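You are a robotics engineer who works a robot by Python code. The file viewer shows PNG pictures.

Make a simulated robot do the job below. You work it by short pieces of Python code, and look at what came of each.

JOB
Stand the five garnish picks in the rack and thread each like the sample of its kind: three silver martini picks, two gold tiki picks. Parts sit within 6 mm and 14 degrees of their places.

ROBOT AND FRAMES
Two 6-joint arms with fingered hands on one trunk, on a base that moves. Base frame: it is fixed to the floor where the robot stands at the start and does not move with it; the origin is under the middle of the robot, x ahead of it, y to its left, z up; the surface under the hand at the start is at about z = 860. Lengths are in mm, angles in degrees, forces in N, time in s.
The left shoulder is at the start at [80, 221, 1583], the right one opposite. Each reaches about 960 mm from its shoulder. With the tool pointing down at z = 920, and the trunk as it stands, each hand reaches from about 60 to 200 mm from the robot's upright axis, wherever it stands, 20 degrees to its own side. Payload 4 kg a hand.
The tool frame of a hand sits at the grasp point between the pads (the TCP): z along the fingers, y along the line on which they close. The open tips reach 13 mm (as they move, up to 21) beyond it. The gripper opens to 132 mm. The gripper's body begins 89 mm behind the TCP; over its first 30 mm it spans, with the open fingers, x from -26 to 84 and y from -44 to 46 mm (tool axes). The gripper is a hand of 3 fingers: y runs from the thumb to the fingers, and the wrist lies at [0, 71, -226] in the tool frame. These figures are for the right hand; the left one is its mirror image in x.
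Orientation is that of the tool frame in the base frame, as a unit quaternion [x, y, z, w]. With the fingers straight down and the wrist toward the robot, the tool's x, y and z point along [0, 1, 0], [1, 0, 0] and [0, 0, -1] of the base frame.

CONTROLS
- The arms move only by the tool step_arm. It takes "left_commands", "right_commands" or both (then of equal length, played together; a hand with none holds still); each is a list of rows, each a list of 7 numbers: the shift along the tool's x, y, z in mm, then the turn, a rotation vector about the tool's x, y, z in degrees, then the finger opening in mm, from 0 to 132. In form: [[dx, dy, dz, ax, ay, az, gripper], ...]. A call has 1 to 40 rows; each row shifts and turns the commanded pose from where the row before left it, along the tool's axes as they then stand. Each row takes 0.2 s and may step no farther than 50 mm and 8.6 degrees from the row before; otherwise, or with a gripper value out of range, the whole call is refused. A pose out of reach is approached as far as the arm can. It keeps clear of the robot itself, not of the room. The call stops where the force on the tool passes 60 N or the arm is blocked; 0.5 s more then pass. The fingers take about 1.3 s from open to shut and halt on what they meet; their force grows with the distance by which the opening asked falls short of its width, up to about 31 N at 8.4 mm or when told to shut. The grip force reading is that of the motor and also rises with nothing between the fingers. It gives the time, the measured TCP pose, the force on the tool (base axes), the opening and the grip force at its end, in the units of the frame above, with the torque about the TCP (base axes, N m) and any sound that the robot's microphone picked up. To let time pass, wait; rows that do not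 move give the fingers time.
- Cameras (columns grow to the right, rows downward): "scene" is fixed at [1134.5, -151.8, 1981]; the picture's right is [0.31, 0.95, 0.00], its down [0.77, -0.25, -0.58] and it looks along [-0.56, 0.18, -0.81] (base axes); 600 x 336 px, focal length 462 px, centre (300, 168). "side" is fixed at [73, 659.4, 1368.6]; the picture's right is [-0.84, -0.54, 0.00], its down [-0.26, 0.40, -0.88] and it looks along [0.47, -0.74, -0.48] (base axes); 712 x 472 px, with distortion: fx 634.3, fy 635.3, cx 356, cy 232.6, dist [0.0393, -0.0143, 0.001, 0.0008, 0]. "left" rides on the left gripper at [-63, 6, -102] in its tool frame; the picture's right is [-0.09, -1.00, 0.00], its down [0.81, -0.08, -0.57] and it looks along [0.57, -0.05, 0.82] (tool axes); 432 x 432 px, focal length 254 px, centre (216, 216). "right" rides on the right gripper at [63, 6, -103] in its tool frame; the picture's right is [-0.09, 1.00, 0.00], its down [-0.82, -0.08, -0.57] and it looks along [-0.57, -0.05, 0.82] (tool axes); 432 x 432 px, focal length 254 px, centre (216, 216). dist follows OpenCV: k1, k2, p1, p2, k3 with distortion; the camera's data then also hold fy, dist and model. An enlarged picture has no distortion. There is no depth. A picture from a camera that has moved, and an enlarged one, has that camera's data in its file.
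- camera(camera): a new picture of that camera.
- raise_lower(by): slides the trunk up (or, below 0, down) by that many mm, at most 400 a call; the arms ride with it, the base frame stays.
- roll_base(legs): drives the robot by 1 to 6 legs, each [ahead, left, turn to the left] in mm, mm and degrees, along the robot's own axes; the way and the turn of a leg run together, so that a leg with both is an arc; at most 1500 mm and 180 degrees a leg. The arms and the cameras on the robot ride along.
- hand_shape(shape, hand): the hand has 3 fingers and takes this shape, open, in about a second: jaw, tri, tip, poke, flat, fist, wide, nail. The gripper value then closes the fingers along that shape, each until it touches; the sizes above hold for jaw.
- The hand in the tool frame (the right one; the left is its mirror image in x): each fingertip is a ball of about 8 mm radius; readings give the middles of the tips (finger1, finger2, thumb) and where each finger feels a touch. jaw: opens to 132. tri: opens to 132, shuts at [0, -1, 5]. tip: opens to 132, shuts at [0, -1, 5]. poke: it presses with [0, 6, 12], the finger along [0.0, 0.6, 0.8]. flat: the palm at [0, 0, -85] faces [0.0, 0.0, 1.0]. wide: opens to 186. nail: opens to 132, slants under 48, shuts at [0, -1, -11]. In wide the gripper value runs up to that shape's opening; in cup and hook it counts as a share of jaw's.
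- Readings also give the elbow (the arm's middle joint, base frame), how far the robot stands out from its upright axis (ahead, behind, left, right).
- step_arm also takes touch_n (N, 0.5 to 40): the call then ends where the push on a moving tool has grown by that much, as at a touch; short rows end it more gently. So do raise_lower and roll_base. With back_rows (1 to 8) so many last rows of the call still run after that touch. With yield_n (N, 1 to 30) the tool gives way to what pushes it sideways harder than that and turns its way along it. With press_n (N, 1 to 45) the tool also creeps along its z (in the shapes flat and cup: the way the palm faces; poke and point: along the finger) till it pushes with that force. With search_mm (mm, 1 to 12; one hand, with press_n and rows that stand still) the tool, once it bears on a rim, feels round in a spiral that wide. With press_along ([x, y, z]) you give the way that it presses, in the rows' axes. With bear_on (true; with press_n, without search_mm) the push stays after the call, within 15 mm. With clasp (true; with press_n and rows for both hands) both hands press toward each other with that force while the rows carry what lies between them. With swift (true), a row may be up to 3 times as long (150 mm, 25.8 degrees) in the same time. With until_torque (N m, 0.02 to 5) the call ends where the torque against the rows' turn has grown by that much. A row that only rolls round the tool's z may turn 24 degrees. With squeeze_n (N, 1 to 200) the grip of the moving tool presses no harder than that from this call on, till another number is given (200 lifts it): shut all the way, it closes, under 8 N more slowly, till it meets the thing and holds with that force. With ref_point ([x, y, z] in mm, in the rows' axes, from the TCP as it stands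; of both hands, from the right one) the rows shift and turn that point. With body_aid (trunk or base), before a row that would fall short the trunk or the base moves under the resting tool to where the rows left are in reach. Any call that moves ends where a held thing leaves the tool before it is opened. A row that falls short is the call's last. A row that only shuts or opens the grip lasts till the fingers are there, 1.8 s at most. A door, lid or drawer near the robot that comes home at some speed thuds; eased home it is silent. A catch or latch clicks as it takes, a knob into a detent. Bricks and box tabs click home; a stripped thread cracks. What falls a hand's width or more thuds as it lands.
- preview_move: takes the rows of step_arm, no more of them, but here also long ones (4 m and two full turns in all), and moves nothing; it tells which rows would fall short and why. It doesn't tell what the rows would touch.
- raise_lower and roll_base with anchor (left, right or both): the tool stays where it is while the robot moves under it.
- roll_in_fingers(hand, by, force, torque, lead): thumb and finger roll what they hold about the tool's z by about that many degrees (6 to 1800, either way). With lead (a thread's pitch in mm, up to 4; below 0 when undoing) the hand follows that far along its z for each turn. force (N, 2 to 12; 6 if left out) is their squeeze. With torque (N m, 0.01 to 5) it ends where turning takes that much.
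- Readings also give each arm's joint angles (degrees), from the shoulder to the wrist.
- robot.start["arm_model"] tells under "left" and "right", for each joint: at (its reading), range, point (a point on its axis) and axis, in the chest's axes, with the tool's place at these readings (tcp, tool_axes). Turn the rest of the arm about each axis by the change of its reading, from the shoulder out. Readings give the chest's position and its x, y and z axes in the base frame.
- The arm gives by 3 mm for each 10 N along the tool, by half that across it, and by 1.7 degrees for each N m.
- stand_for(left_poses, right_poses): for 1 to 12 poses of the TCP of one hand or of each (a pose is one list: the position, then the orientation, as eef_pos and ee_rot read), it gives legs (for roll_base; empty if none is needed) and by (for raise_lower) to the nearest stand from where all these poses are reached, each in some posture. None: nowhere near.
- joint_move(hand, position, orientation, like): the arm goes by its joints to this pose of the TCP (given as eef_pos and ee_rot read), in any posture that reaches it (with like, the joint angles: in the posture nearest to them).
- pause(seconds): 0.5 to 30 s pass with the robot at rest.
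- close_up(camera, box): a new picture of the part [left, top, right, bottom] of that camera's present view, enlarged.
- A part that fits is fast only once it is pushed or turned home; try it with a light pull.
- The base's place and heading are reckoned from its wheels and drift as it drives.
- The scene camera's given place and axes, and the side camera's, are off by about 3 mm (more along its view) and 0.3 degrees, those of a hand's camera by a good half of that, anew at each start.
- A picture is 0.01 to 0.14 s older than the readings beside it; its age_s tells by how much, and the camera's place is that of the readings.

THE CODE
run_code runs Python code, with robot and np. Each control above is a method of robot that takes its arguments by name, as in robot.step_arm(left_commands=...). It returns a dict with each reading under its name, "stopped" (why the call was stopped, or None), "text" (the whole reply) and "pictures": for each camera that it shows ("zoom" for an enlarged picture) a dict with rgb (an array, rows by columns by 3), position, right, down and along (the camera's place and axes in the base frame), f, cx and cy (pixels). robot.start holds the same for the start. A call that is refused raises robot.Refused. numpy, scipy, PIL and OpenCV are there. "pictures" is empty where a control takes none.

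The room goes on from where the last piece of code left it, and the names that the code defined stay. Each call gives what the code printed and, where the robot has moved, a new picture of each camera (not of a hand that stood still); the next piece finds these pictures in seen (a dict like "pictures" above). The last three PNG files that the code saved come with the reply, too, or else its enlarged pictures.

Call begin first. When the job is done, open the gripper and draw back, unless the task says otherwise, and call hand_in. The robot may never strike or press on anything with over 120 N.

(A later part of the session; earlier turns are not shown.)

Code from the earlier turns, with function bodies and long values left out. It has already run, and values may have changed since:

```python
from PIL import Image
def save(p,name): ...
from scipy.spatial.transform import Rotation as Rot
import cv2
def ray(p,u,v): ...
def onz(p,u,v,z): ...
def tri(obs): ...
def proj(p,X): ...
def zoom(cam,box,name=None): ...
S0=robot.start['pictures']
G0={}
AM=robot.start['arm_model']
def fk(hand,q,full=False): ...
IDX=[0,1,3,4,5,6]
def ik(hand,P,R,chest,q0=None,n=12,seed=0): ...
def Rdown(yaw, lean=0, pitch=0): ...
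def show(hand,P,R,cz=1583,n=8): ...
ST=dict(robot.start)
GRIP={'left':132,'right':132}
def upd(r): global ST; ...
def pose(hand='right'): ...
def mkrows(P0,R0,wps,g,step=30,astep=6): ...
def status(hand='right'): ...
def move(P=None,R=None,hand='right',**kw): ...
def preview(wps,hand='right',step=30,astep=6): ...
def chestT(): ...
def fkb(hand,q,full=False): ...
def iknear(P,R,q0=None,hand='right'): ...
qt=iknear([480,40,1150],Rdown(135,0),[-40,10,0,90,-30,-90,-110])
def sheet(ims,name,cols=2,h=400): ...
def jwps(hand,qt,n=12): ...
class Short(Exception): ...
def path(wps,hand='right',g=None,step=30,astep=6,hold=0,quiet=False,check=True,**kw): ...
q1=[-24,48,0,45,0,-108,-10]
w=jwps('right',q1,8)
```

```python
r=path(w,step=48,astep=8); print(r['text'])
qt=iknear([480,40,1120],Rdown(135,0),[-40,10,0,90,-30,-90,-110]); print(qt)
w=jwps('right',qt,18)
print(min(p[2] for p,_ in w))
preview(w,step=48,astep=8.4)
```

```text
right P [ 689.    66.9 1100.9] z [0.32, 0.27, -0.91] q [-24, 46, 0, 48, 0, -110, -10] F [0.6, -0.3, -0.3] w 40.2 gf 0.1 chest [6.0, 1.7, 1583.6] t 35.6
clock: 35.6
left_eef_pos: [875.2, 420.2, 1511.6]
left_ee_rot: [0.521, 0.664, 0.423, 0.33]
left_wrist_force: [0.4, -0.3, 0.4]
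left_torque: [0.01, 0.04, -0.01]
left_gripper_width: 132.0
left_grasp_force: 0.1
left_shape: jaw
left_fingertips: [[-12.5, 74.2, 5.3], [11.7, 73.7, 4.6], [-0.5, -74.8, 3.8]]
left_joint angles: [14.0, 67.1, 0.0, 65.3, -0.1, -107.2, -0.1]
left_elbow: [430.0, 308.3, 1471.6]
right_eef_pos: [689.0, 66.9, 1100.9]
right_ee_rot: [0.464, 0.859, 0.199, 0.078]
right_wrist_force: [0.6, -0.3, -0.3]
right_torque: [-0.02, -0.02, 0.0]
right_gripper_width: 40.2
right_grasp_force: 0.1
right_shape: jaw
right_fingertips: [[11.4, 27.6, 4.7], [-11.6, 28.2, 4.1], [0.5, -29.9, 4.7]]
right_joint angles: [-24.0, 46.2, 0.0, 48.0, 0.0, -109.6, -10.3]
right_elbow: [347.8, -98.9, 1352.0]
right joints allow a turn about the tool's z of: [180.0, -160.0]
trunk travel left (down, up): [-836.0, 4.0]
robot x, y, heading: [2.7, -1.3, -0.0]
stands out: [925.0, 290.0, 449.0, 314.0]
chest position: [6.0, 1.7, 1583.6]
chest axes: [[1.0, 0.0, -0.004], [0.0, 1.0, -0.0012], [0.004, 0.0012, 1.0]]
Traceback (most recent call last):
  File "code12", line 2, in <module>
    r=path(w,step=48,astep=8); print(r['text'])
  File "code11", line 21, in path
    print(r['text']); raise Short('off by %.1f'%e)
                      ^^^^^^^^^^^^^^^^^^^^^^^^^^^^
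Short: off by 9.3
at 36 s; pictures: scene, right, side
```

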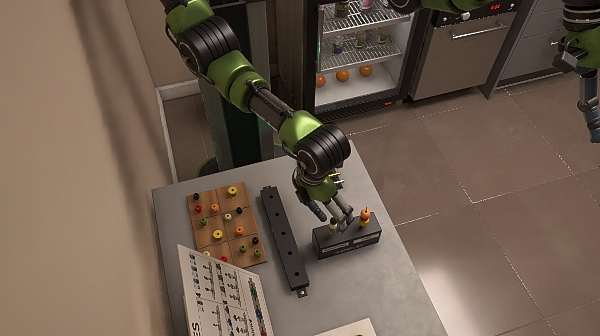

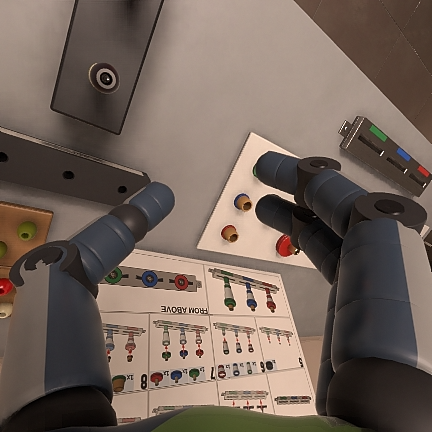

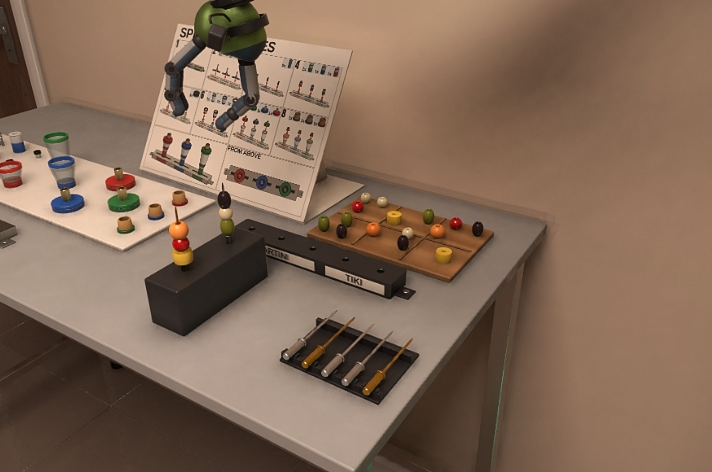

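```python
qt=iknear([480,40,1120],Rdown(135,0),[-40,10,0,90,-30,-90,-110]); print(qt)
w=jwps('right',qt,18)
print(min(p[2] for p,_ in w))
r=path(w,step=48,astep=8.4)
print(w[-1][0])
r=move([480,40,1060],Rdown(135,0))
print(Rot.from_matrix(pose()[1]@Rdown(135,0).T).as_rotvec(degrees=True))
for cz in (1583,1500,1400,1300):
    print('== cz',cz)
    for P in ([351,135,880],[463,135,880]):
        print('grasp180',P,show('right',P,Rdown(180,0),cz,6))
    for yaw in (-110,-90,-70):
        for P in ([695,-15,945],[455,-15,945]):
            print('ins',yaw,P,show('right',P,Rdown(yaw,90),cz,6))
```

```text
[ -41.5   16.4    0.    98.7  -42.1 -106.9 -109.2]
1095.4768348965904
right P [ 484.1   40.2 1116.8] z [-0.0, -0.01, -1.0] q [-42, 16, 0, 98, -42, -107, -109] F [0.8, 0.0, 0.5] w 40.2 gf 0.1 chest [5.6, 0.4, 1583.4] t 40.3
[ 484.8   40.4 1116.3]
right P [ 480.4   40.6 1060.4] z [0.0, 0.0, -1.0] q [-42, 14, 0, 93, -41, -100, -103] F [0.4, 0.2, -0.2] w 40.2 gf 0.0 chest [5.5, 0.2, 1583.4] t 41.3
[ 0.1 -0.1  0.2]
== cz 1583
grasp180 [351, 135, 880] [-61   7  71 141  62  75] ; [ -61    7   71  -39  -62 -105]
grasp180 [463, 135, 880] [-49  19  54 142  51  68] ; [ -49   19   54  -38  -51 -112]
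ins -110 [695, -15, 945] -
ins -110 [455, -15, 945] [-58  -1  47  48  55  57]
ins -90 [695, -15, 945] -
ins -90 [455, -15, 945] [-42  -9  56   4  43  87]
ins -70 [695, -15, 945] -
ins -70 [455, -15, 945] [-18 -10  56 -52  57 125] ; [-18 -10  56 128 -57 -55]
== cz 1500
grasp180 [351, 135, 880] [-61   4  88 144  74  65] ; [ -61    4   88  -36  -74 -115]
grasp180 [463, 135, 880] [-49  15  75 148  64  57] ; [ -49   15   75  -32  -64 -123]
ins -110 [695, -15, 945] [-30  21  35  18  35  76]
ins -110 [455, -15, 945] [-58 -11  76  61  44  38]
ins -90 [695, -15, 945] [-19  15  45 -37  36 122] ; [-19  15  45 143 -36 -58]
ins -90 [455, -15, 945] [-42 -19  82   5  27  85]
ins -70 [695, -15, 945] [ -8  20  37 -67  59 141] ; [ -8  20  37 113 -59 -39]
ins -70 [455, -15, 945] [-18 -20  83 -63  48 142] ; [-18 -20  83 117 -48 -38]
== cz 1400
grasp180 [351, 135, 880] [-61   5 104 146  87  56]
grasp180 [463, 135, 880] [-49  15  91 151  79  48]
ins -110 [695, -15, 945] [-30  10  70  47  14  44]
ins -110 [455, -15, 945] [-58 -18  99  80  38  13]
ins -90 [695, -15, 945] [-19   6  75 -69  22 158] ; [-19   6  75 111 -22 -22]
ins -90 [455, -15, 945] [-42 -26 105  13  11  78]
ins -70 [695, -15, 945] [ -8   9  71 -83  52 168] ; [ -8   9  71  97 -52 -12]
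ins -70 [455, -15, 945] [-18 -26 105 -78  43 164] ; [-18 -26 105 102 -43 -16]
== cz 1300
grasp180 [351, 135, 880] [-61  11 115 145 101  46]
grasp180 [463, 135, 880] [-49  19 102 151  92  40]
ins -110 [695, -15, 945] [-30   8  90 -51 -13 141] ; [-30   8  90 129  13 -40]
ins -110 [455, -15, 945] [-58 -19 117 101  38 -13]
ins -90 [695, -15, 945] [-19   4  94  68 -23  24]
ins -90 [455, -15, 945] [-42 -28 123 -24  -6 114] ; [-42 -28 123 156   6 -66]
ins -70 [695, -15, 945] [ -8   7  90  84 -52  10]
ins -70 [455, -15, 945] [-18 -29 124  84 -42   7]
at 41 s; pictures: scene, right, side
```

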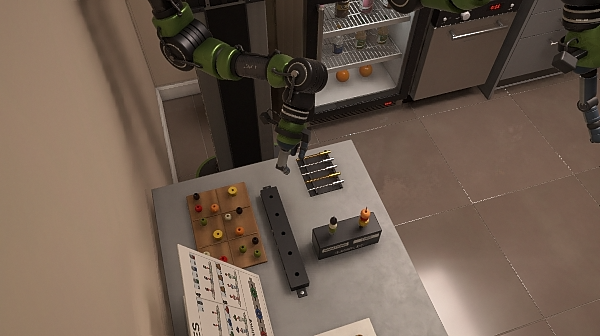

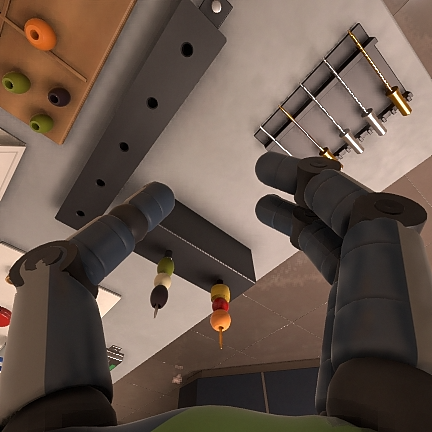

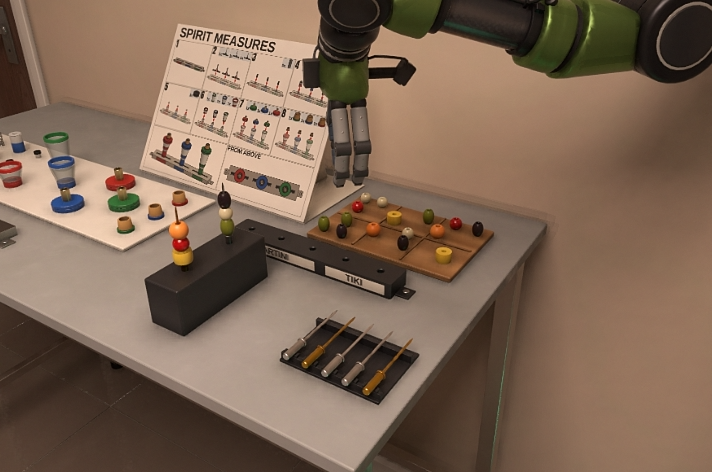

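```python
za=zoom('side',[250,0,460,200],'a.png'); zb=zoom('scene',[235,45,355,185],'b.png')
P,R=pose()
def mark(p,pts,name,col=(255,0,0)):
    im=np.asarray(p['rgb']).astype('uint8').copy()
    for X in pts:
        u=proj(p,X); cv2.drawMarker(im,(int(round(u[0])),int(round(u[1]))),col,cv2.MARKER_CROSS,9,1)
    Image.fromarray(im).save(name)
pts=[P+R@np.array(v) for v in ([0,0,0],[63,6,-103],[0,71,-226],[-28,0,-100],[-63,0,-103],[28,0,-100],[-50,71,-226],[50,71,-226])]+[P+R@np.array(t) for t in ST['right_fingertips']]
mark(za,pts,'a.png'); mark(zb,pts,'b.png')
```

```text
at 41 s; pictures: a.png, b.png
```

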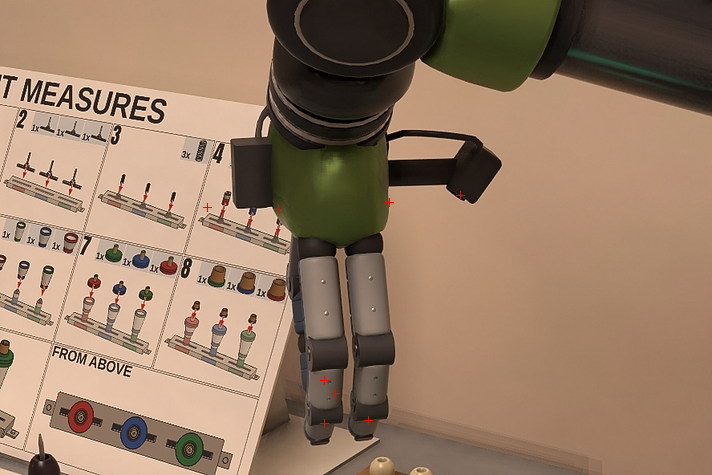

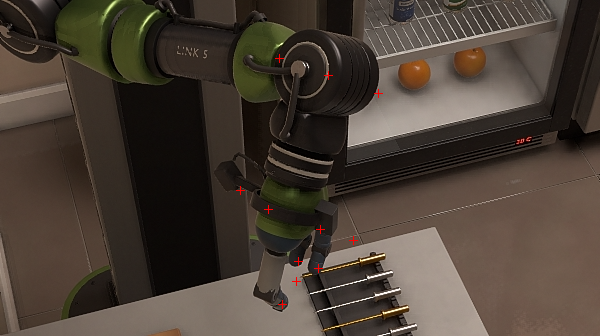

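```python
BODY=np.array([[0,0,13],[20,45,-40],[-20,45,-40],[0,-50,-40],[84,6,-120],[-52,0,-125],[0,71,-226]])
def simj(q0,q1,n=10):
    for s in np.linspace(0,1,n+1):
        q=np.array(q0)*(1-s)+np.array(q1)*s; P,R=fkb('right',q); B=P+BODY@R.T
        print(np.round(q).astype(int).tolist(),P,'minz',B[:,2].min().round(),'maxx',B[:,0].max().round(),'y',B[:,1].min().round(),B[:,1].max().round())
q0=ST['right_joint angles']
qa=[-45,5,0,90,10,-20,0]; qb=[-45,5,0,90,80,30,50]
simj(q0,qa,6); simj(qa,qb,4)
qc=iknear([450,80,1060],Rdown(170,0),[-50,10,0,90,140,90,60]); simj(qb,qc,6)
```

```text
[-42, 14, 0, 93, -41, -100, -103] [ 476.9   37.8 1061.9] minz 1049.0 maxx 513.0 y -18.0 88.0
[-42, 12, 0, 92, -32, -87, -86] [ 500.6  107.7 1053. ] minz 1041.0 maxx 528.0 y 22.0 139.0
[-43, 11, 0, 92, -24, -73, -69] [ 513.   175.7 1068. ] minz 1058.0 maxx 534.0 y 74.0 189.0
[-43, 9, 0, 91, -15, -60, -51] [ 518.6  228.7 1103.7] minz 1090.0 maxx 532.0 y 81.0 240.0
[-44, 8, 0, 91, -7, -47, -34] [ 522.7  257.6 1151.6] minz 1114.0 maxx 528.0 y 78.0 269.0
[-44, 6, 0, 90, 2, -33, -17] [ 529.3  259.  1199.7] minz 1144.0 maxx 537.0 y 75.0 269.0
[-45, 5, 0, 90, 10, -20, 0] [ 539.6  235.7 1236.6] minz 1175.0 maxx 549.0 y 71.0 244.0
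[-45, 5, 0, 90, 10, -20, 0] [ 539.6  235.7 1236.6] minz 1175.0 maxx 549.0 y 71.0 244.0
[-45, 5, 0, 90, 28, -8, 12] [ 562.2  197.5 1268.9] minz 1177.0 maxx 573.0 y 71.0 225.0
[-45, 5, 0, 90, 45, 5, 25] [ 587.7  147.  1268.1] minz 1179.0 maxx 600.0 y 71.0 195.0
[-45, 5, 0, 90, 62, 18, 38] [ 605.5   99.6 1234.9] minz 1181.0 maxx 618.0 y 58.0 153.0
[-45, 5, 0, 90, 80, 30, 50] [ 607.5   66.7 1179. ] minz 1149.0 maxx 619.0 y 32.0 132.0
[-45, 5, 0, 90, 80, 30, 50] [ 607.5   66.7 1179. ] minz 1149.0 maxx 619.0 y 32.0 132.0
[-45, 6, 0, 91, 91, 39, 50] [ 602.7   48.9 1162. ] minz 1139.0 maxx 614.0 y 9.0 126.0
[-45, 6, 0, 93, 103, 48, 51] [ 589.6   38.9 1138. ] minz 1125.0 maxx 599.0 y -7.0 121.0
[-46, 7, 0, 94, 114, 57, 51] [ 567.5   38.  1111.5] minz 1101.0 maxx 584.0 y -15.0 118.0
[-46, 8, 0, 95, 125, 66, 52] [ 536.2   46.  1086.9] minz 1075.0 maxx 565.0 y -16.0 119.0
[-46, 8, 0, 97, 136, 75, 52] [ 496.6   61.  1068.6] minz 1056.0 maxx 536.0 y -11.0 123.0
[-46, 9, 0, 98, 148, 84, 53] [ 450.   80. 1060.] minz 1047.0 maxx 499.0 y -2.0 131.0
at 41 s; pictures: none, as the robot has not moved
```

```python
def jmove(q=None,P=None,R=None,hand='right'):
    if P is None:
        P,R=fkb(hand,q)
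    r=upd(robot.joint_move(hand=hand,position=[float(x) for x in P],orientation=[float(x) for x in Rot.from_matrix(R).as_quat()],like=[float(x) for x in q]))
    status(hand); return r
move([470,40,1110],None)
r=jmove([-45,3,0,96,10,-25,0]); print(r['text'][:300])
r=jmove(qb)
r=jmove(qc,[450,80,1080],Rdown(170,0))
```

```text
right P [ 471.1   41.4 1109.5] z [0.0, 0.0, -1.0] q [-43, 14, 0, 100, -42, -107, -108] F [0.9, 0.5, 0.0] w 40.2 gf 0.1 chest [5.5, 0.5, 1583.4] t 42.2
Traceback (most recent call last):
  File "code16", line 8, in <module>
    r=jmove([-45,3,0,96,10,-25,0]); print(r['text'][:300])
  File "code16", line 5, in jmove
    r=upd(robot.joint_move(hand=hand,position=[float(x) for x in P],orientation=[float(x) for x in Rot.from_matrix(R).as_quat()],like=[float(x) for x in q]))
          ~~~~~~~~~~~~~~~~^^^^^^^^^^^^^^^^^^^^^^^^^^^^^^^^^^^^^^^^^^^^^^^^^^^^^^^^^^^^^^^^^^^^^^^^^^^^^^^^^^^^^^^^^^^^^^^^^^^^^^^^^^^^^^^^^^^^^^^^^^^^^^^^^^
Refused: it found no way there; nothing moved
at 42 s; pictures: scene, right, side
```

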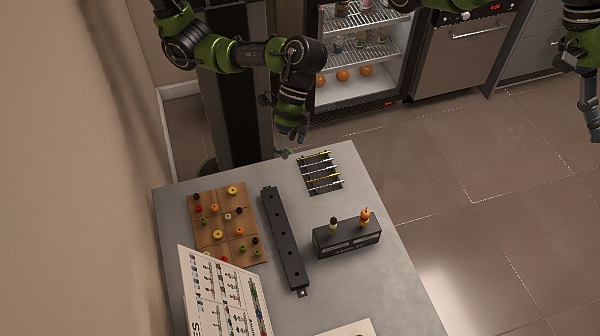

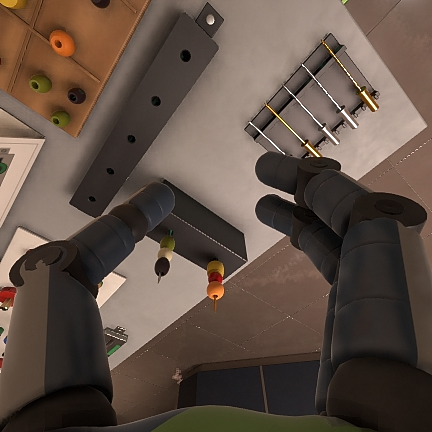

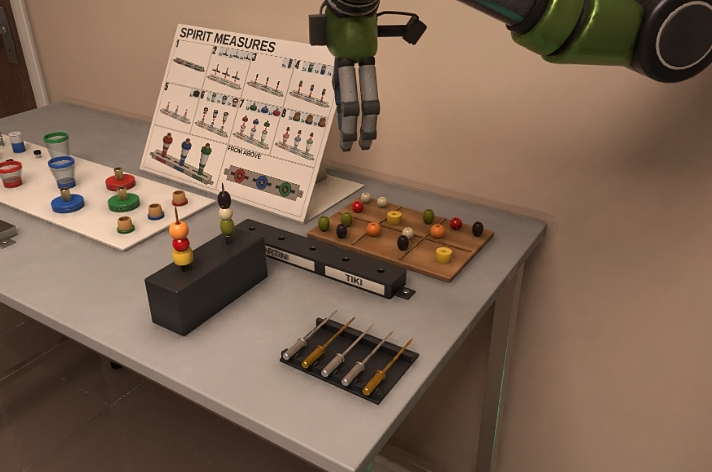

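```python
w=jwps('right',[-43,3,0,100,25,-20,10],20)
print(min(p[2] for p,_ in w), w[-1][0])
preview(w,step=48,astep=8.4)
r=path(w,step=48,astep=8.4)
```

```text
1101.2914327129763 [ 556.5  197.  1304.6]
every row is in reach
right fingertips at the last pose, as now bent (base frame): [[552.0, 184.0, 1333.0], [567.0, 171.0, 1319.0], [560.0, 219.0, 1286.0]]
right P [ 555.8  195.4 1303.9] z [0.79, 0.41, 0.46] q [-43, 3, 0, 100, 27, -20, 8] F [0.3, -0.3, 0.2] w 40.2 gf 0.0 chest [5.3, 0.2, 1583.4] t 49.2
at 49 s; pictures: scene, right, side
```

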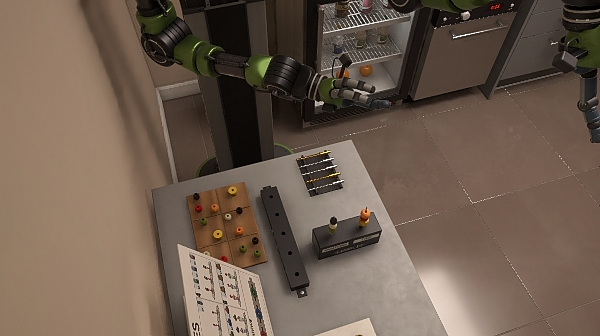

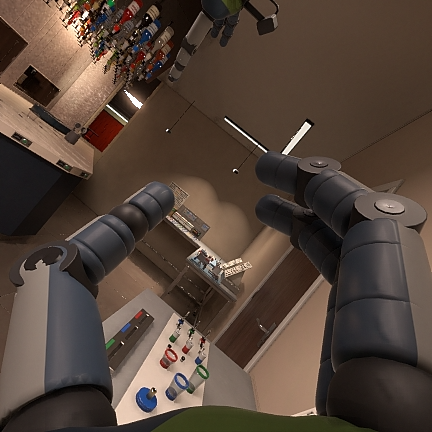

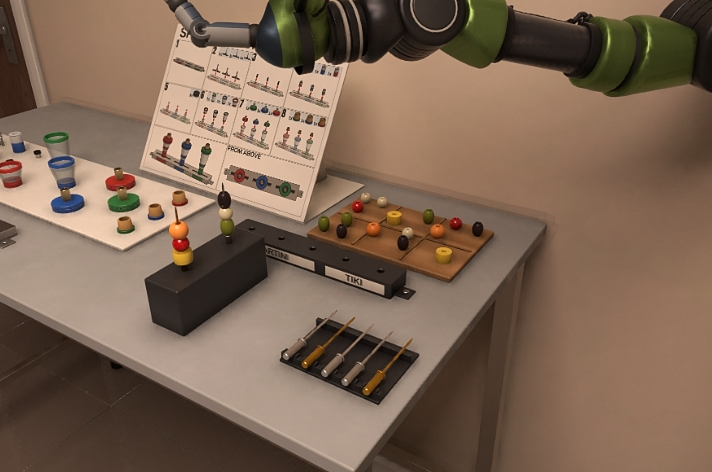

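```python
qb=[-43,3,0,100,40,25,20]
try:
    r=jmove(qb)
except robot.Refused as e:
    print('refused',e)
    r=path(jwps('right',qb,10),step=48,astep=8.4)
print(ST['right_joint angles'])
```

```text
right P [ 559.9   43.4 1396. ] z [0.72, -0.32, 0.61] q [-43, 2, 0, 101, 41, 25, 19] F [0.1, -0.5, -0.2] w 40.2 gf 0.0 chest [5.2, 0.1, 1583.4] t 50.8
[-43.2, 2.3, 0.0, 101.0, 40.6, 25.0, 19.1]
at 51 s; pictures: scene, right, side
```

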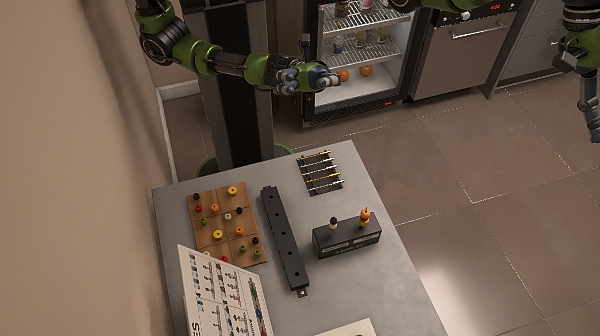

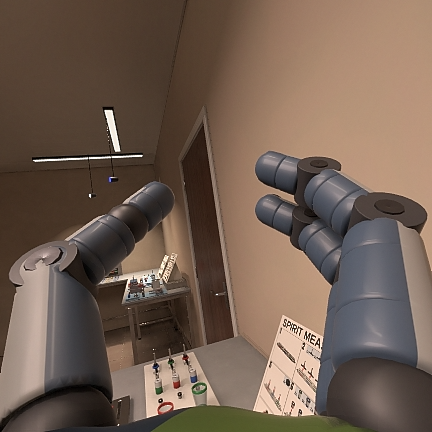

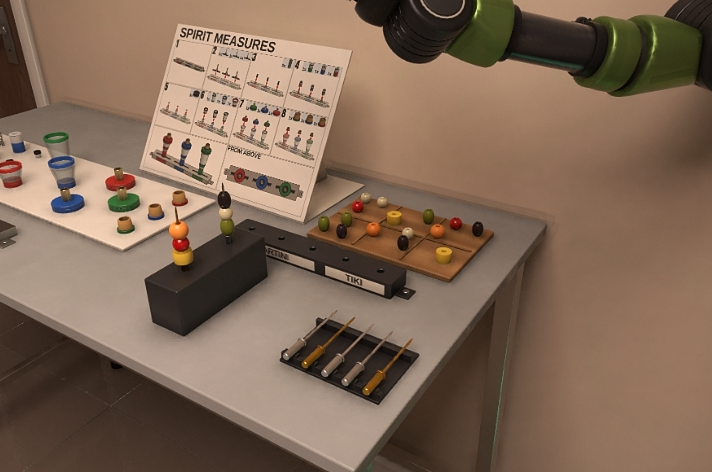

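```python
REF={}
def zat(cam,X,half=60,name=None):
    p=S0[cam]; c=proj(p,X); H,W=p['rgb'].shape[:2]
    hv=half*H/W
    return zoom(cam,[c[0]-half,c[1]-hv,c[0]+half,c[1]+hv],name)
REF['side_rack']=zat('side',[575,-15,885],100); REF['scene_rack']=zat('scene',[575,-15,885],100)
REF['side_tray']=zat('side',[407,145,876],80); REF['scene_tray']=zat('scene',[407,145,876],50,'a.png')
REF['side_board']=zat('side',[500,-160,880],100); REF['scene_board']=zat('scene',[500,-160,880],75)
REF['side_samp']=zat('side',[638,138,970],85,'b.png'); REF['scene_samp']=zat('scene',[638,138,960],50,'c.png')
r=upd(robot.raise_lower(by=-100)); status()
qc=iknear([440,100,1040],Rdown(180,0),[-50,10,0,90,140,90,60]); print(qc)
w=jwps('right',qc,20); print(min(p[2] for p,_ in w), max(p[0] for p,_ in w), min(p[1] for p,_ in w))
```

```text
right P [ 558.3   43.7 1296.6] z [0.72, -0.32, 0.61] q [-43, 2, 0, 101, 40, 25, 19] F [0.0, -0.4, -0.2] w 40.2 gf 0.0 chest [4.9, 1.2, 1483.5] t 52.7
[-47.8  12.5   0.  107.8 151.6  90.8  39.8]
1040.5383492343992 587.9735116103966 -31.182860901789734
at 53 s; pictures: scene, right, left, side, a.png, b.png, c.png
```

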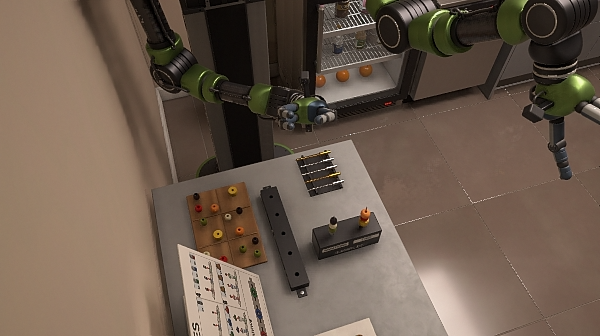

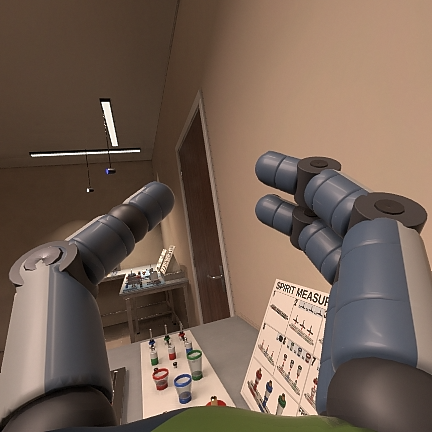

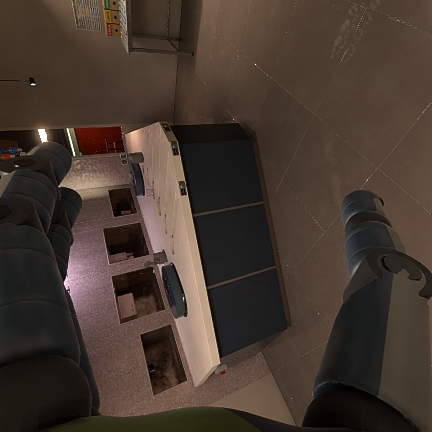

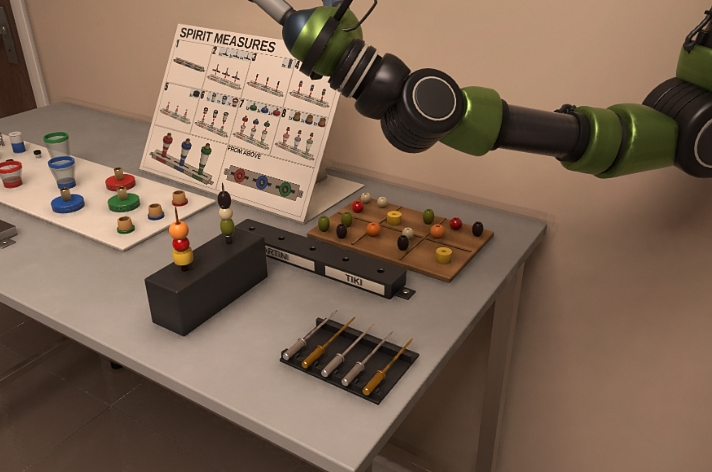

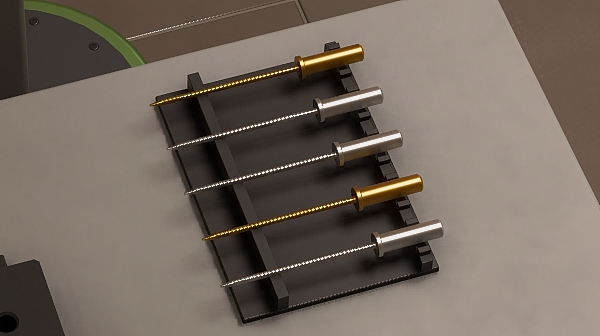

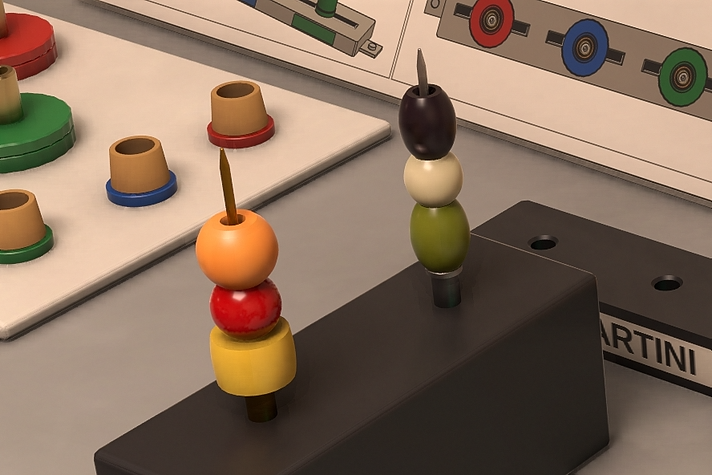

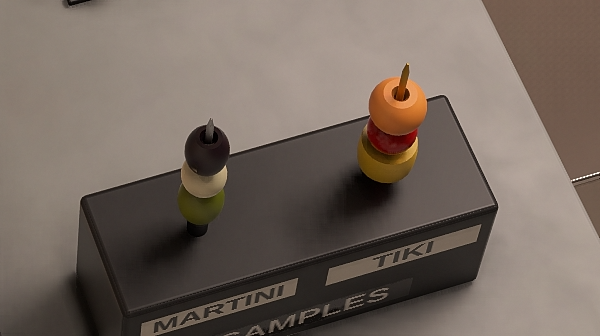

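```python
r=path(w,step=48,astep=8.4)
r=move([420,110,980],Rdown(180,0),g=60)
def cam(): 
    return robot.camera(camera='right')['pictures']['right']
def hz(X,mm=20,p=None,name=None):
    p=p or cam(); c=proj(p,X); d=(np.array(X)-p['position'])@p['along']; h=max(mm*p['f']/d,8)
    b=[c[0]-h,c[1]-h,c[0]+h,c[1]+h]
    if b[0]<0 or b[1]<0 or b[2]>432 or b[3]>432: return None
    return zoom('right',b,name)
p=cam()
z=hz([407,145,876],75,p,'a.png'); print({k:v for k,v in z.items() if k!='rgb'},z['rgb'].shape)
print({k:(np.round(v,5).tolist() if hasattr(v,'shape') else v) for k,v in p.items() if k!='rgb'})
```

```text
right P [ 446.   100.4 1039.2] z [0.0, 0.01, -1.0] q [-48, 12, 0, 108, 152, 90, 40] F [-0.3, 0.7, 0.2] w 40.2 gf 0.1 chest [5.3, 1.7, 1483.5] t 57.3
right P [420.1 109.9 981.1] z [-0.0, -0.01, -1.0] q [-51, 8, 0, 103, 150, 84, 47] F [-0.2, 0.1, -0.3] w 59.6 gf 0.0 chest [5.2, 1.7, 1483.5] t 58.4
{'position': array([ 413.3,   47.4, 1083.9]), 'right': array([-1. ,  0.1,  0. ]), 'down': array([0.1, 0.8, 0.6]), 'along': array([ 0. ,  0.6, -0.8]), 'f': 652.7, 'cx': 174.9, 'cy': 329.1, 'age_s': 0.105} (432, 432, 3)
{'position': [413.3, 47.4, 1083.9], 'right': [-0.9959, 0.09, 0.002], 'down': [0.075, 0.8187, 0.5694], 'along': [0.0496, 0.5673, -0.822], 'f': 253.8, 'cx': 216.0, 'cy': 216.0, 'age_s': 0.105}
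at 58 s; pictures: scene, right, side, a.png
```

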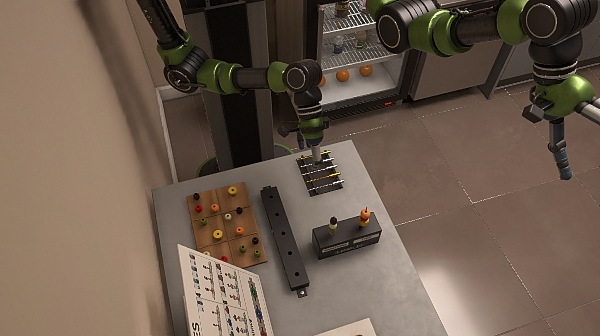

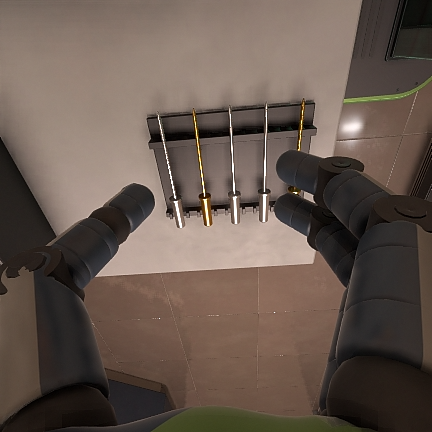

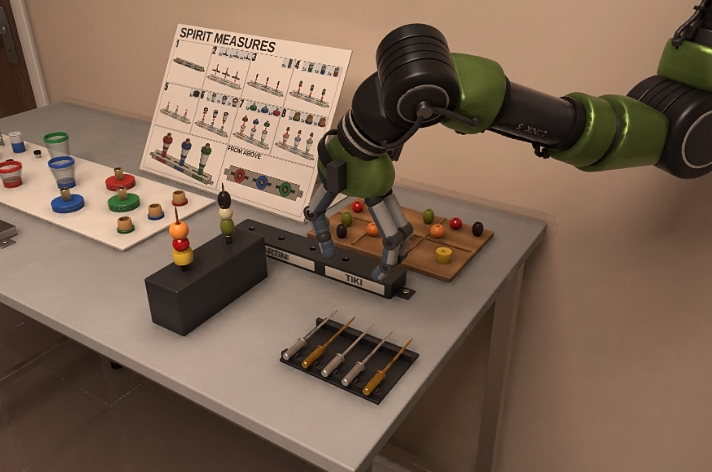

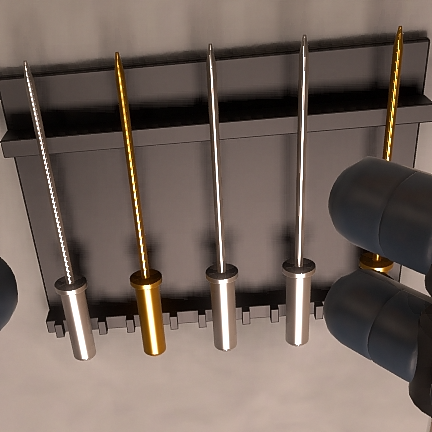

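```python
HOLE0={f'h{i}':np.array([455.5+60*i,-15,885.]) for i in range(5)}
HH={'y':7,'k':10,'g':10.5,'w':7.5,'o':9.5,'r':8}
FE={**HOLE0,**{k:v+[0,0,HH[k[0]]] for k,v in G0.items()}}
VIEWS=[]
def grab(keys,mm=16):
    p=cam(); P,R=pose(); v={'P':P,'R':R,'p':p,'z':{}}
    for k in keys:
        z=hz(FE[k],mm,p)
        if z is not None: v['z'][k]=z
    VIEWS.append(v); return v
cands=[([500,-70,1000],170,0),([470,-120,990],135,10),([470,-100,980],100,10),([540,-30,990],100,0),([520,-10,1000],135,25),([440,-170,990],150,-15)]
q=ST['right_joint angles']
for P,y,l in cands:
    q=iknear(P,Rdown(y,l),q); print(P,y,l,q)
    if q is None: q=ST['right_joint angles']
move([440,40,1010],Rdown(170,0),g=110)
move(cands[0][0],Rdown(*cands[0][1:]))
v=grab(list(FE)); print(list(v['z']))
def lab(im,t):
    im=np.asarray(im).astype('uint8').copy(); cv2.putText(im,t,(5,40),0,1.4,(0,255,255),3); return im
sheet([lab(z['rgb'],k) for k,z in v['z'].items()],'a.png',cols=5,h=240)
```

```text
[500, -70, 1000] 170 0 [-24.8   3.7   0.  111.8 158.3  81.7  31.4]
[470, -120, 990] 135 10 [-25.8   6.3   0.  106.3 138.3 102.2  54.1]
[470, -100, 980] 100 10 None
[540, -30, 990] 100 0 None
[520, -10, 1000] 135 25 [-35.6  30.    0.   70.7 133.1 109.9  58.3]
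[440, -170, 990] 150 -15 None
right P [ 439.    39.7 1008.6] z [0.0, 0.01, -1.0] q [-43, 5, 0, 112, 149, 90, 46] F [0.0, 0.3, 0.2] w 110.5 gf 0.0 chest [5.3, 1.4, 1483.5] t 59.6
right P [499.6 -70.2 999.3] z [0.0, 0.01, -1.0] q [-25, 3, 0, 113, 158, 82, 32] F [-0.5, -0.4, 0.1] w 110.6 gf 0.1 chest [5.4, 1.0, 1483.5] t 61.3
['h0', 'h1', 'h2', 'h3', 'h4', 'y1', 'k1', 'o1', 'k2', 'g1', 'g2']
at 61 s; pictures: scene, right, side, a.png
```

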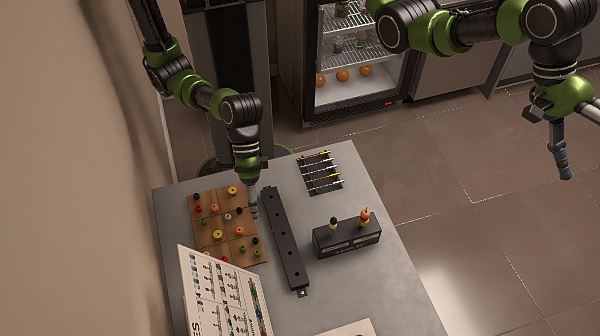

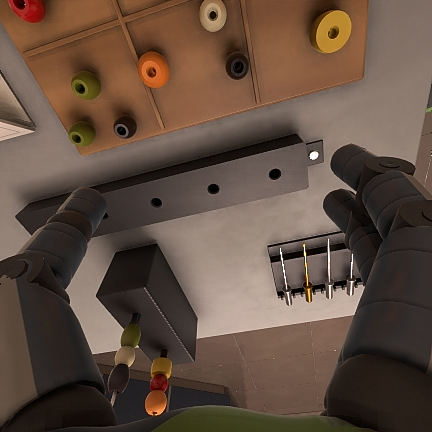

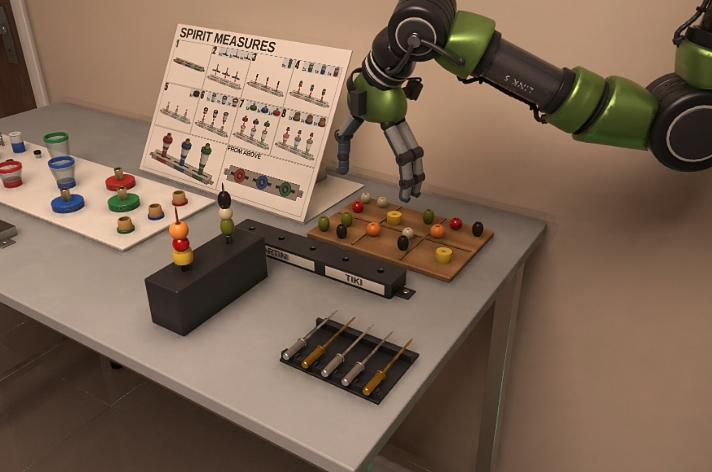

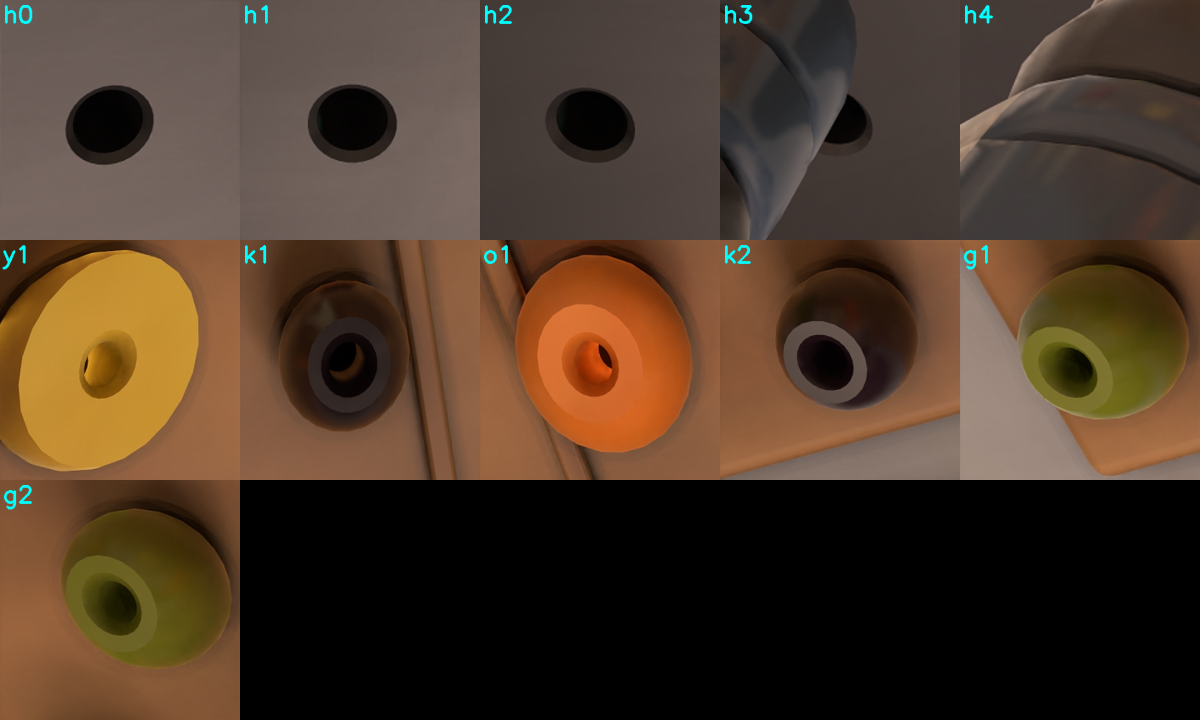

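```python
from scipy import ndimage as ndi
def projN(p,X):
    v=np.asarray(X,float)-p['position']; z=v@p['along']
    return np.stack([p['cx']+p['f']*(v@p['right'])/z, p['cy']+p['f']*(v@p['down'])/z],-1)
def rectify(p,C,half=12,res=.08,ax=None):
    n=int(2*half/res)+1; g=(np.arange(n)-(n-1)/2)*res
    e1,e2=ax if ax is not None else (np.array([1.,0,0]),np.array([0,-1.,0]))
    X=np.array(C)+g[None,:,None]*e1+g[:,None,None]*e2
    uv=projN(p,X)-0.5
    return cv2.remap(np.asarray(p['rgb']).astype('uint8'),uv[...,0].astype('float32'),uv[...,1].astype('float32'),cv2.INTER_LINEAR,borderMode=cv2.BORDER_REPLICATE),g,e1,e2
def circle(p,C,radii,search=4,res=.08,ax=None,sign=0,sig=1.5):
    half=max(radii)+search+1
    im,g,e1,e2=rectify(p,C,half,res,ax)
    L=np.log(im.astype('float32')+12).mean(2) if sign else np.log(im.astype('float32')+12)
    if L.ndim==2: L=L[...,None]
    gx=np.stack([ndi.gaussian_filter(L[...,c],sig,order=(0,1)) for c in range(L.shape[2])],-1)
    gy=np.stack([ndi.gaussian_filter(L[...,c],sig,order=(1,0)) for c in range(L.shape[2])],-1)
    th=np.linspace(0,2*np.pi,48,endpoint=False); n=len(g); m=int(search/res); c0=(n-1)//2
    E=[]
    for t in th:
        d=gx*np.cos(t)+gy*np.sin(t)
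        e=np.clip(sign*d[...,0],0,None) if sign else np.linalg.norm(d,axis=2)
        E.append(np.sqrt(np.minimum(e,.08)))
    best=(-1,)
    for r in radii:
        S=np.zeros((2*m+1,2*m+1),'float32')
        for t,e in zip(th,E):
            dx=int(round(r/res*np.cos(t))); dy=int(round(r/res*np.sin(t)))
            S+=e[c0-m+dy:c0+m+1+dy,c0-m+dx:c0+m+1+dx]
        S=ndi.gaussian_filter(S/len(th),.7); k=np.unravel_index(S.argmax(),S.shape)
        if S[k]>best[0]: best=(S[k],r,g[c0-m+k[1]],g[c0-m+k[0]])
    s,r,a,b=best
    X=np.array(C)+a*e1+b*e2
    vis=im.copy(); cv2.circle(vis,(int((a-g[0])/res*8),int((b-g[0])/res*8)),int(r/res*8),(0,255,255),1,cv2.LINE_AA,3)
    return X,r,float(s),vis
def fitview(v):
    v['obs']={}; vis=[]
    for k,z in v['z'].items():
        if k[0]=='h': X,r,s,im=circle(z,FE[k],np.arange(5.4,6.31,.1),4,sign=1)
        else: X,r,s,im=circle(z,FE[k],np.arange(3.2,4.01,.1),5)
        v['obs'][k]=(proj(z,X),X,r,s); vis.append(lab(cv2.resize(im,(432,432)),'%s %.1f %.2f'%(k,r,s)))
    return vis
vis=fitview(v); sheet(vis,'a.png',cols=6,h=200)
for k,o in v['obs'].items(): print(k,o[1]-FE[k],round(o[2],1),round(o[3],2))
```

```text
h0 [ 1.8 -0.2  0. ] 6.0 0.28
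h1 [ 1.8 -0.4  0. ] 5.9 0.28
h2 [ 1.8 -0.6  0. ] 6.0 0.28
h3 [ 1.7 -0.6  0. ] 5.8 0.11
h4 [ 0.8 -2.6  0. ] 6.2 0.09
y1 [ 2.2 -0.3  0. ] 3.8 0.27
k1 [ 2.  -0.2  0. ] 3.8 0.28
o1 [ 1.5 -0.2  0. ] 3.7 0.28
k2 [ 2.3 -0.6  0. ] 3.7 0.28
g1 [2.5 0.2 0. ] 3.8 0.28
g2 [ 1.8 -0.1  0. ] 3.8 0.28
at 61 s; pictures: a.png
```

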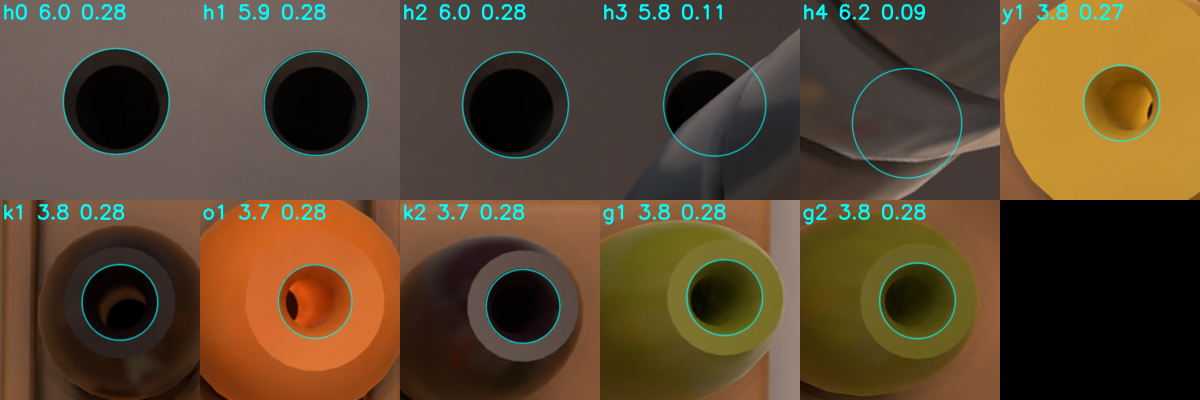

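```python
import inspect
def feas(wps,hand='right',margin=3,verbose=False):
    P,R=pose(hand); q=np.array(ST[hand+'_joint angles'],float); rg=np.array(AM[hand]['range'])
    for P1,R1 in wps:
        P1=P if P1 is None else np.array(P1,float); R1=R if R1 is None else R1
        rv=Rot.from_matrix(R.T@R1).as_rotvec(); n=int(max(1,np.linalg.norm(P1-P)/60,np.degrees(np.linalg.norm(rv))/12))+1
        for s in np.linspace(0,1,n+1)[1:]:
            q2=iknear(P+(P1-P)*s,R@Rot.from_rotvec(rv*s).as_matrix(),q,hand)
            if q2 is None or min((q2-rg[:,0])[IDX].min(),(rg[:,1]-q2)[IDX].min())<margin or np.abs(q2-q).max()>45:
                print('infeasible',P+(P1-P)*s,q2); return False
            q=q2
            if verbose: print(np.round(q).astype(int).tolist())
        P,R=P1,R1
    return True
def go(P=None,R=None,**kw):
    if not feas([(P,R)]): raise Short('infeasible')
    return move(P,R,**kw)
cands=[([470,-120,990],135,10),([430,-150,960],125,-10),([500,-130,965],110,-20),([520,-30,960],110,-15),([520,-10,1000],135,22),([520,-120,1000],165,20),([540,-40,950],160,0),([450,-60,1040],140,-20)]
for P,y,l in cands:
    if feas([(P,Rdown(y,l))]):
        move(P,Rdown(y,l),step=40,astep=8); v=grab(list(FE)); print(list(v['z']))
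```

```text
right P [ 470.3 -120.5  989.8] z [-0.12, -0.13, -0.98] q [-26, 6, 0, 107, 138, 102, 54] F [-0.5, 0.5, 1.2] w 110.6 gf 0.1 chest [5.2, 0.3, 1484.4] t 63.0
['h0', 'h1', 'h2', 'h3', 'h4', 'y1', 'k1', 'w1', 'o1', 'k2', 'g1', 'g2', 'y2', 'r1', 'o2', 'g3', 'w2', 'w3']
right P [ 430.9 -148.9  961.2] z [0.14, 0.1, -0.98] q [-21, -12, 0, 121, 144, 88, 74] F [-0.7, 0.2, -0.5] w 110.6 gf 0.1 chest [4.7, 2.1, 1484.5] t 64.2
['h0', 'h1', 'h2', 'h3', 'h4', 'y1', 'k1', 'w1', 'o1', 'k2', 'g1', 'g2', 'y2', 'r1', 'o2', 'r2', 'g3', 'w2', 'w3']
right P [ 498.4 -129.3  967.1] z [0.32, 0.12, -0.94] q [-22, -5, 0, 113, 140, 90, 92] F [0.2, 0.5, 0.4] w 110.6 gf 0.1 chest [4.9, 2.1, 1484.5] t 65.5
['h1', 'h2', 'h3', 'h4', 'k1', 'w1', 'o1', 'k2', 'g1', 'g2', 'y2', 'r1', 'g3', 'w2', 'w3']
right P [520.7 -30.8 957.7] z [0.24, 0.09, -0.97] q [-33, 8, 0, 98, 137, 99, 99] F [0.0, 0.0, 0.6] w 110.6 gf 0.3 chest [5.1, 1.8, 1485.5] t 67.2
['h1', 'h2', 'h3', 'h4', 'o1', 'k2', 'g1', 'g2']
right P [ 522.4  -10.6 1000.3] z [-0.27, -0.27, -0.93] q [-36, 28, 0, 75, 134, 110, 59] F [0.4, -0.4, -0.3] w 110.6 gf 0.0 chest [5.6, 2.1, 1485.5] t 68.9
['h0', 'h1', 'h2', 'h3', 'h4', 'k1', 'w1', 'o1', 'k2', 'g1', 'g2', 'y2']
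right P [ 518.7 -119.5  999.3] z [-0.09, -0.33, -0.94] q [-26, 10, 0, 102, 142, 89, 27] F [0.2, 0.8, 0.4] w 110.6 gf 0.1 chest [4.5, 0.2, 1485.1] t 70.3
['h0', 'h1', 'h2', 'h3', 'h4', 'y1', 'k1', 'w1', 'o1', 'k2', 'g1', 'g2', 'y2', 'r1', 'o2', 'g3', 'w2', 'w3']
right P [540.  -40.5 947.5] z [0.0, -0.01, -1.0] q [-28, 10, 0, 96, 151, 78, 47] F [0.5, 0.0, 0.1] w 110.6 gf 0.0 chest [4.7, 0.5, 1485.1] t 71.6
['h0', 'h1', 'h2', 'h3', 'h4', 'k2', 'g1', 'g2']
right P [ 450.9  -61.9 1042.8] z [0.22, 0.27, -0.94] q [-29, -7, 0, 129, 150, 88, 68] F [0.0, 0.2, 0.5] w 110.6 gf 0.0 chest [4.5, 1.1, 1485.7] t 73.0
['h0', 'h1', 'h2', 'h3', 'h4', 'k1', 'o1', 'k2', 'g1', 'g2']
at 73 s; pictures: scene, right, side, 213_zoom.png, 214_zoom.png, 215_zoom.png
```

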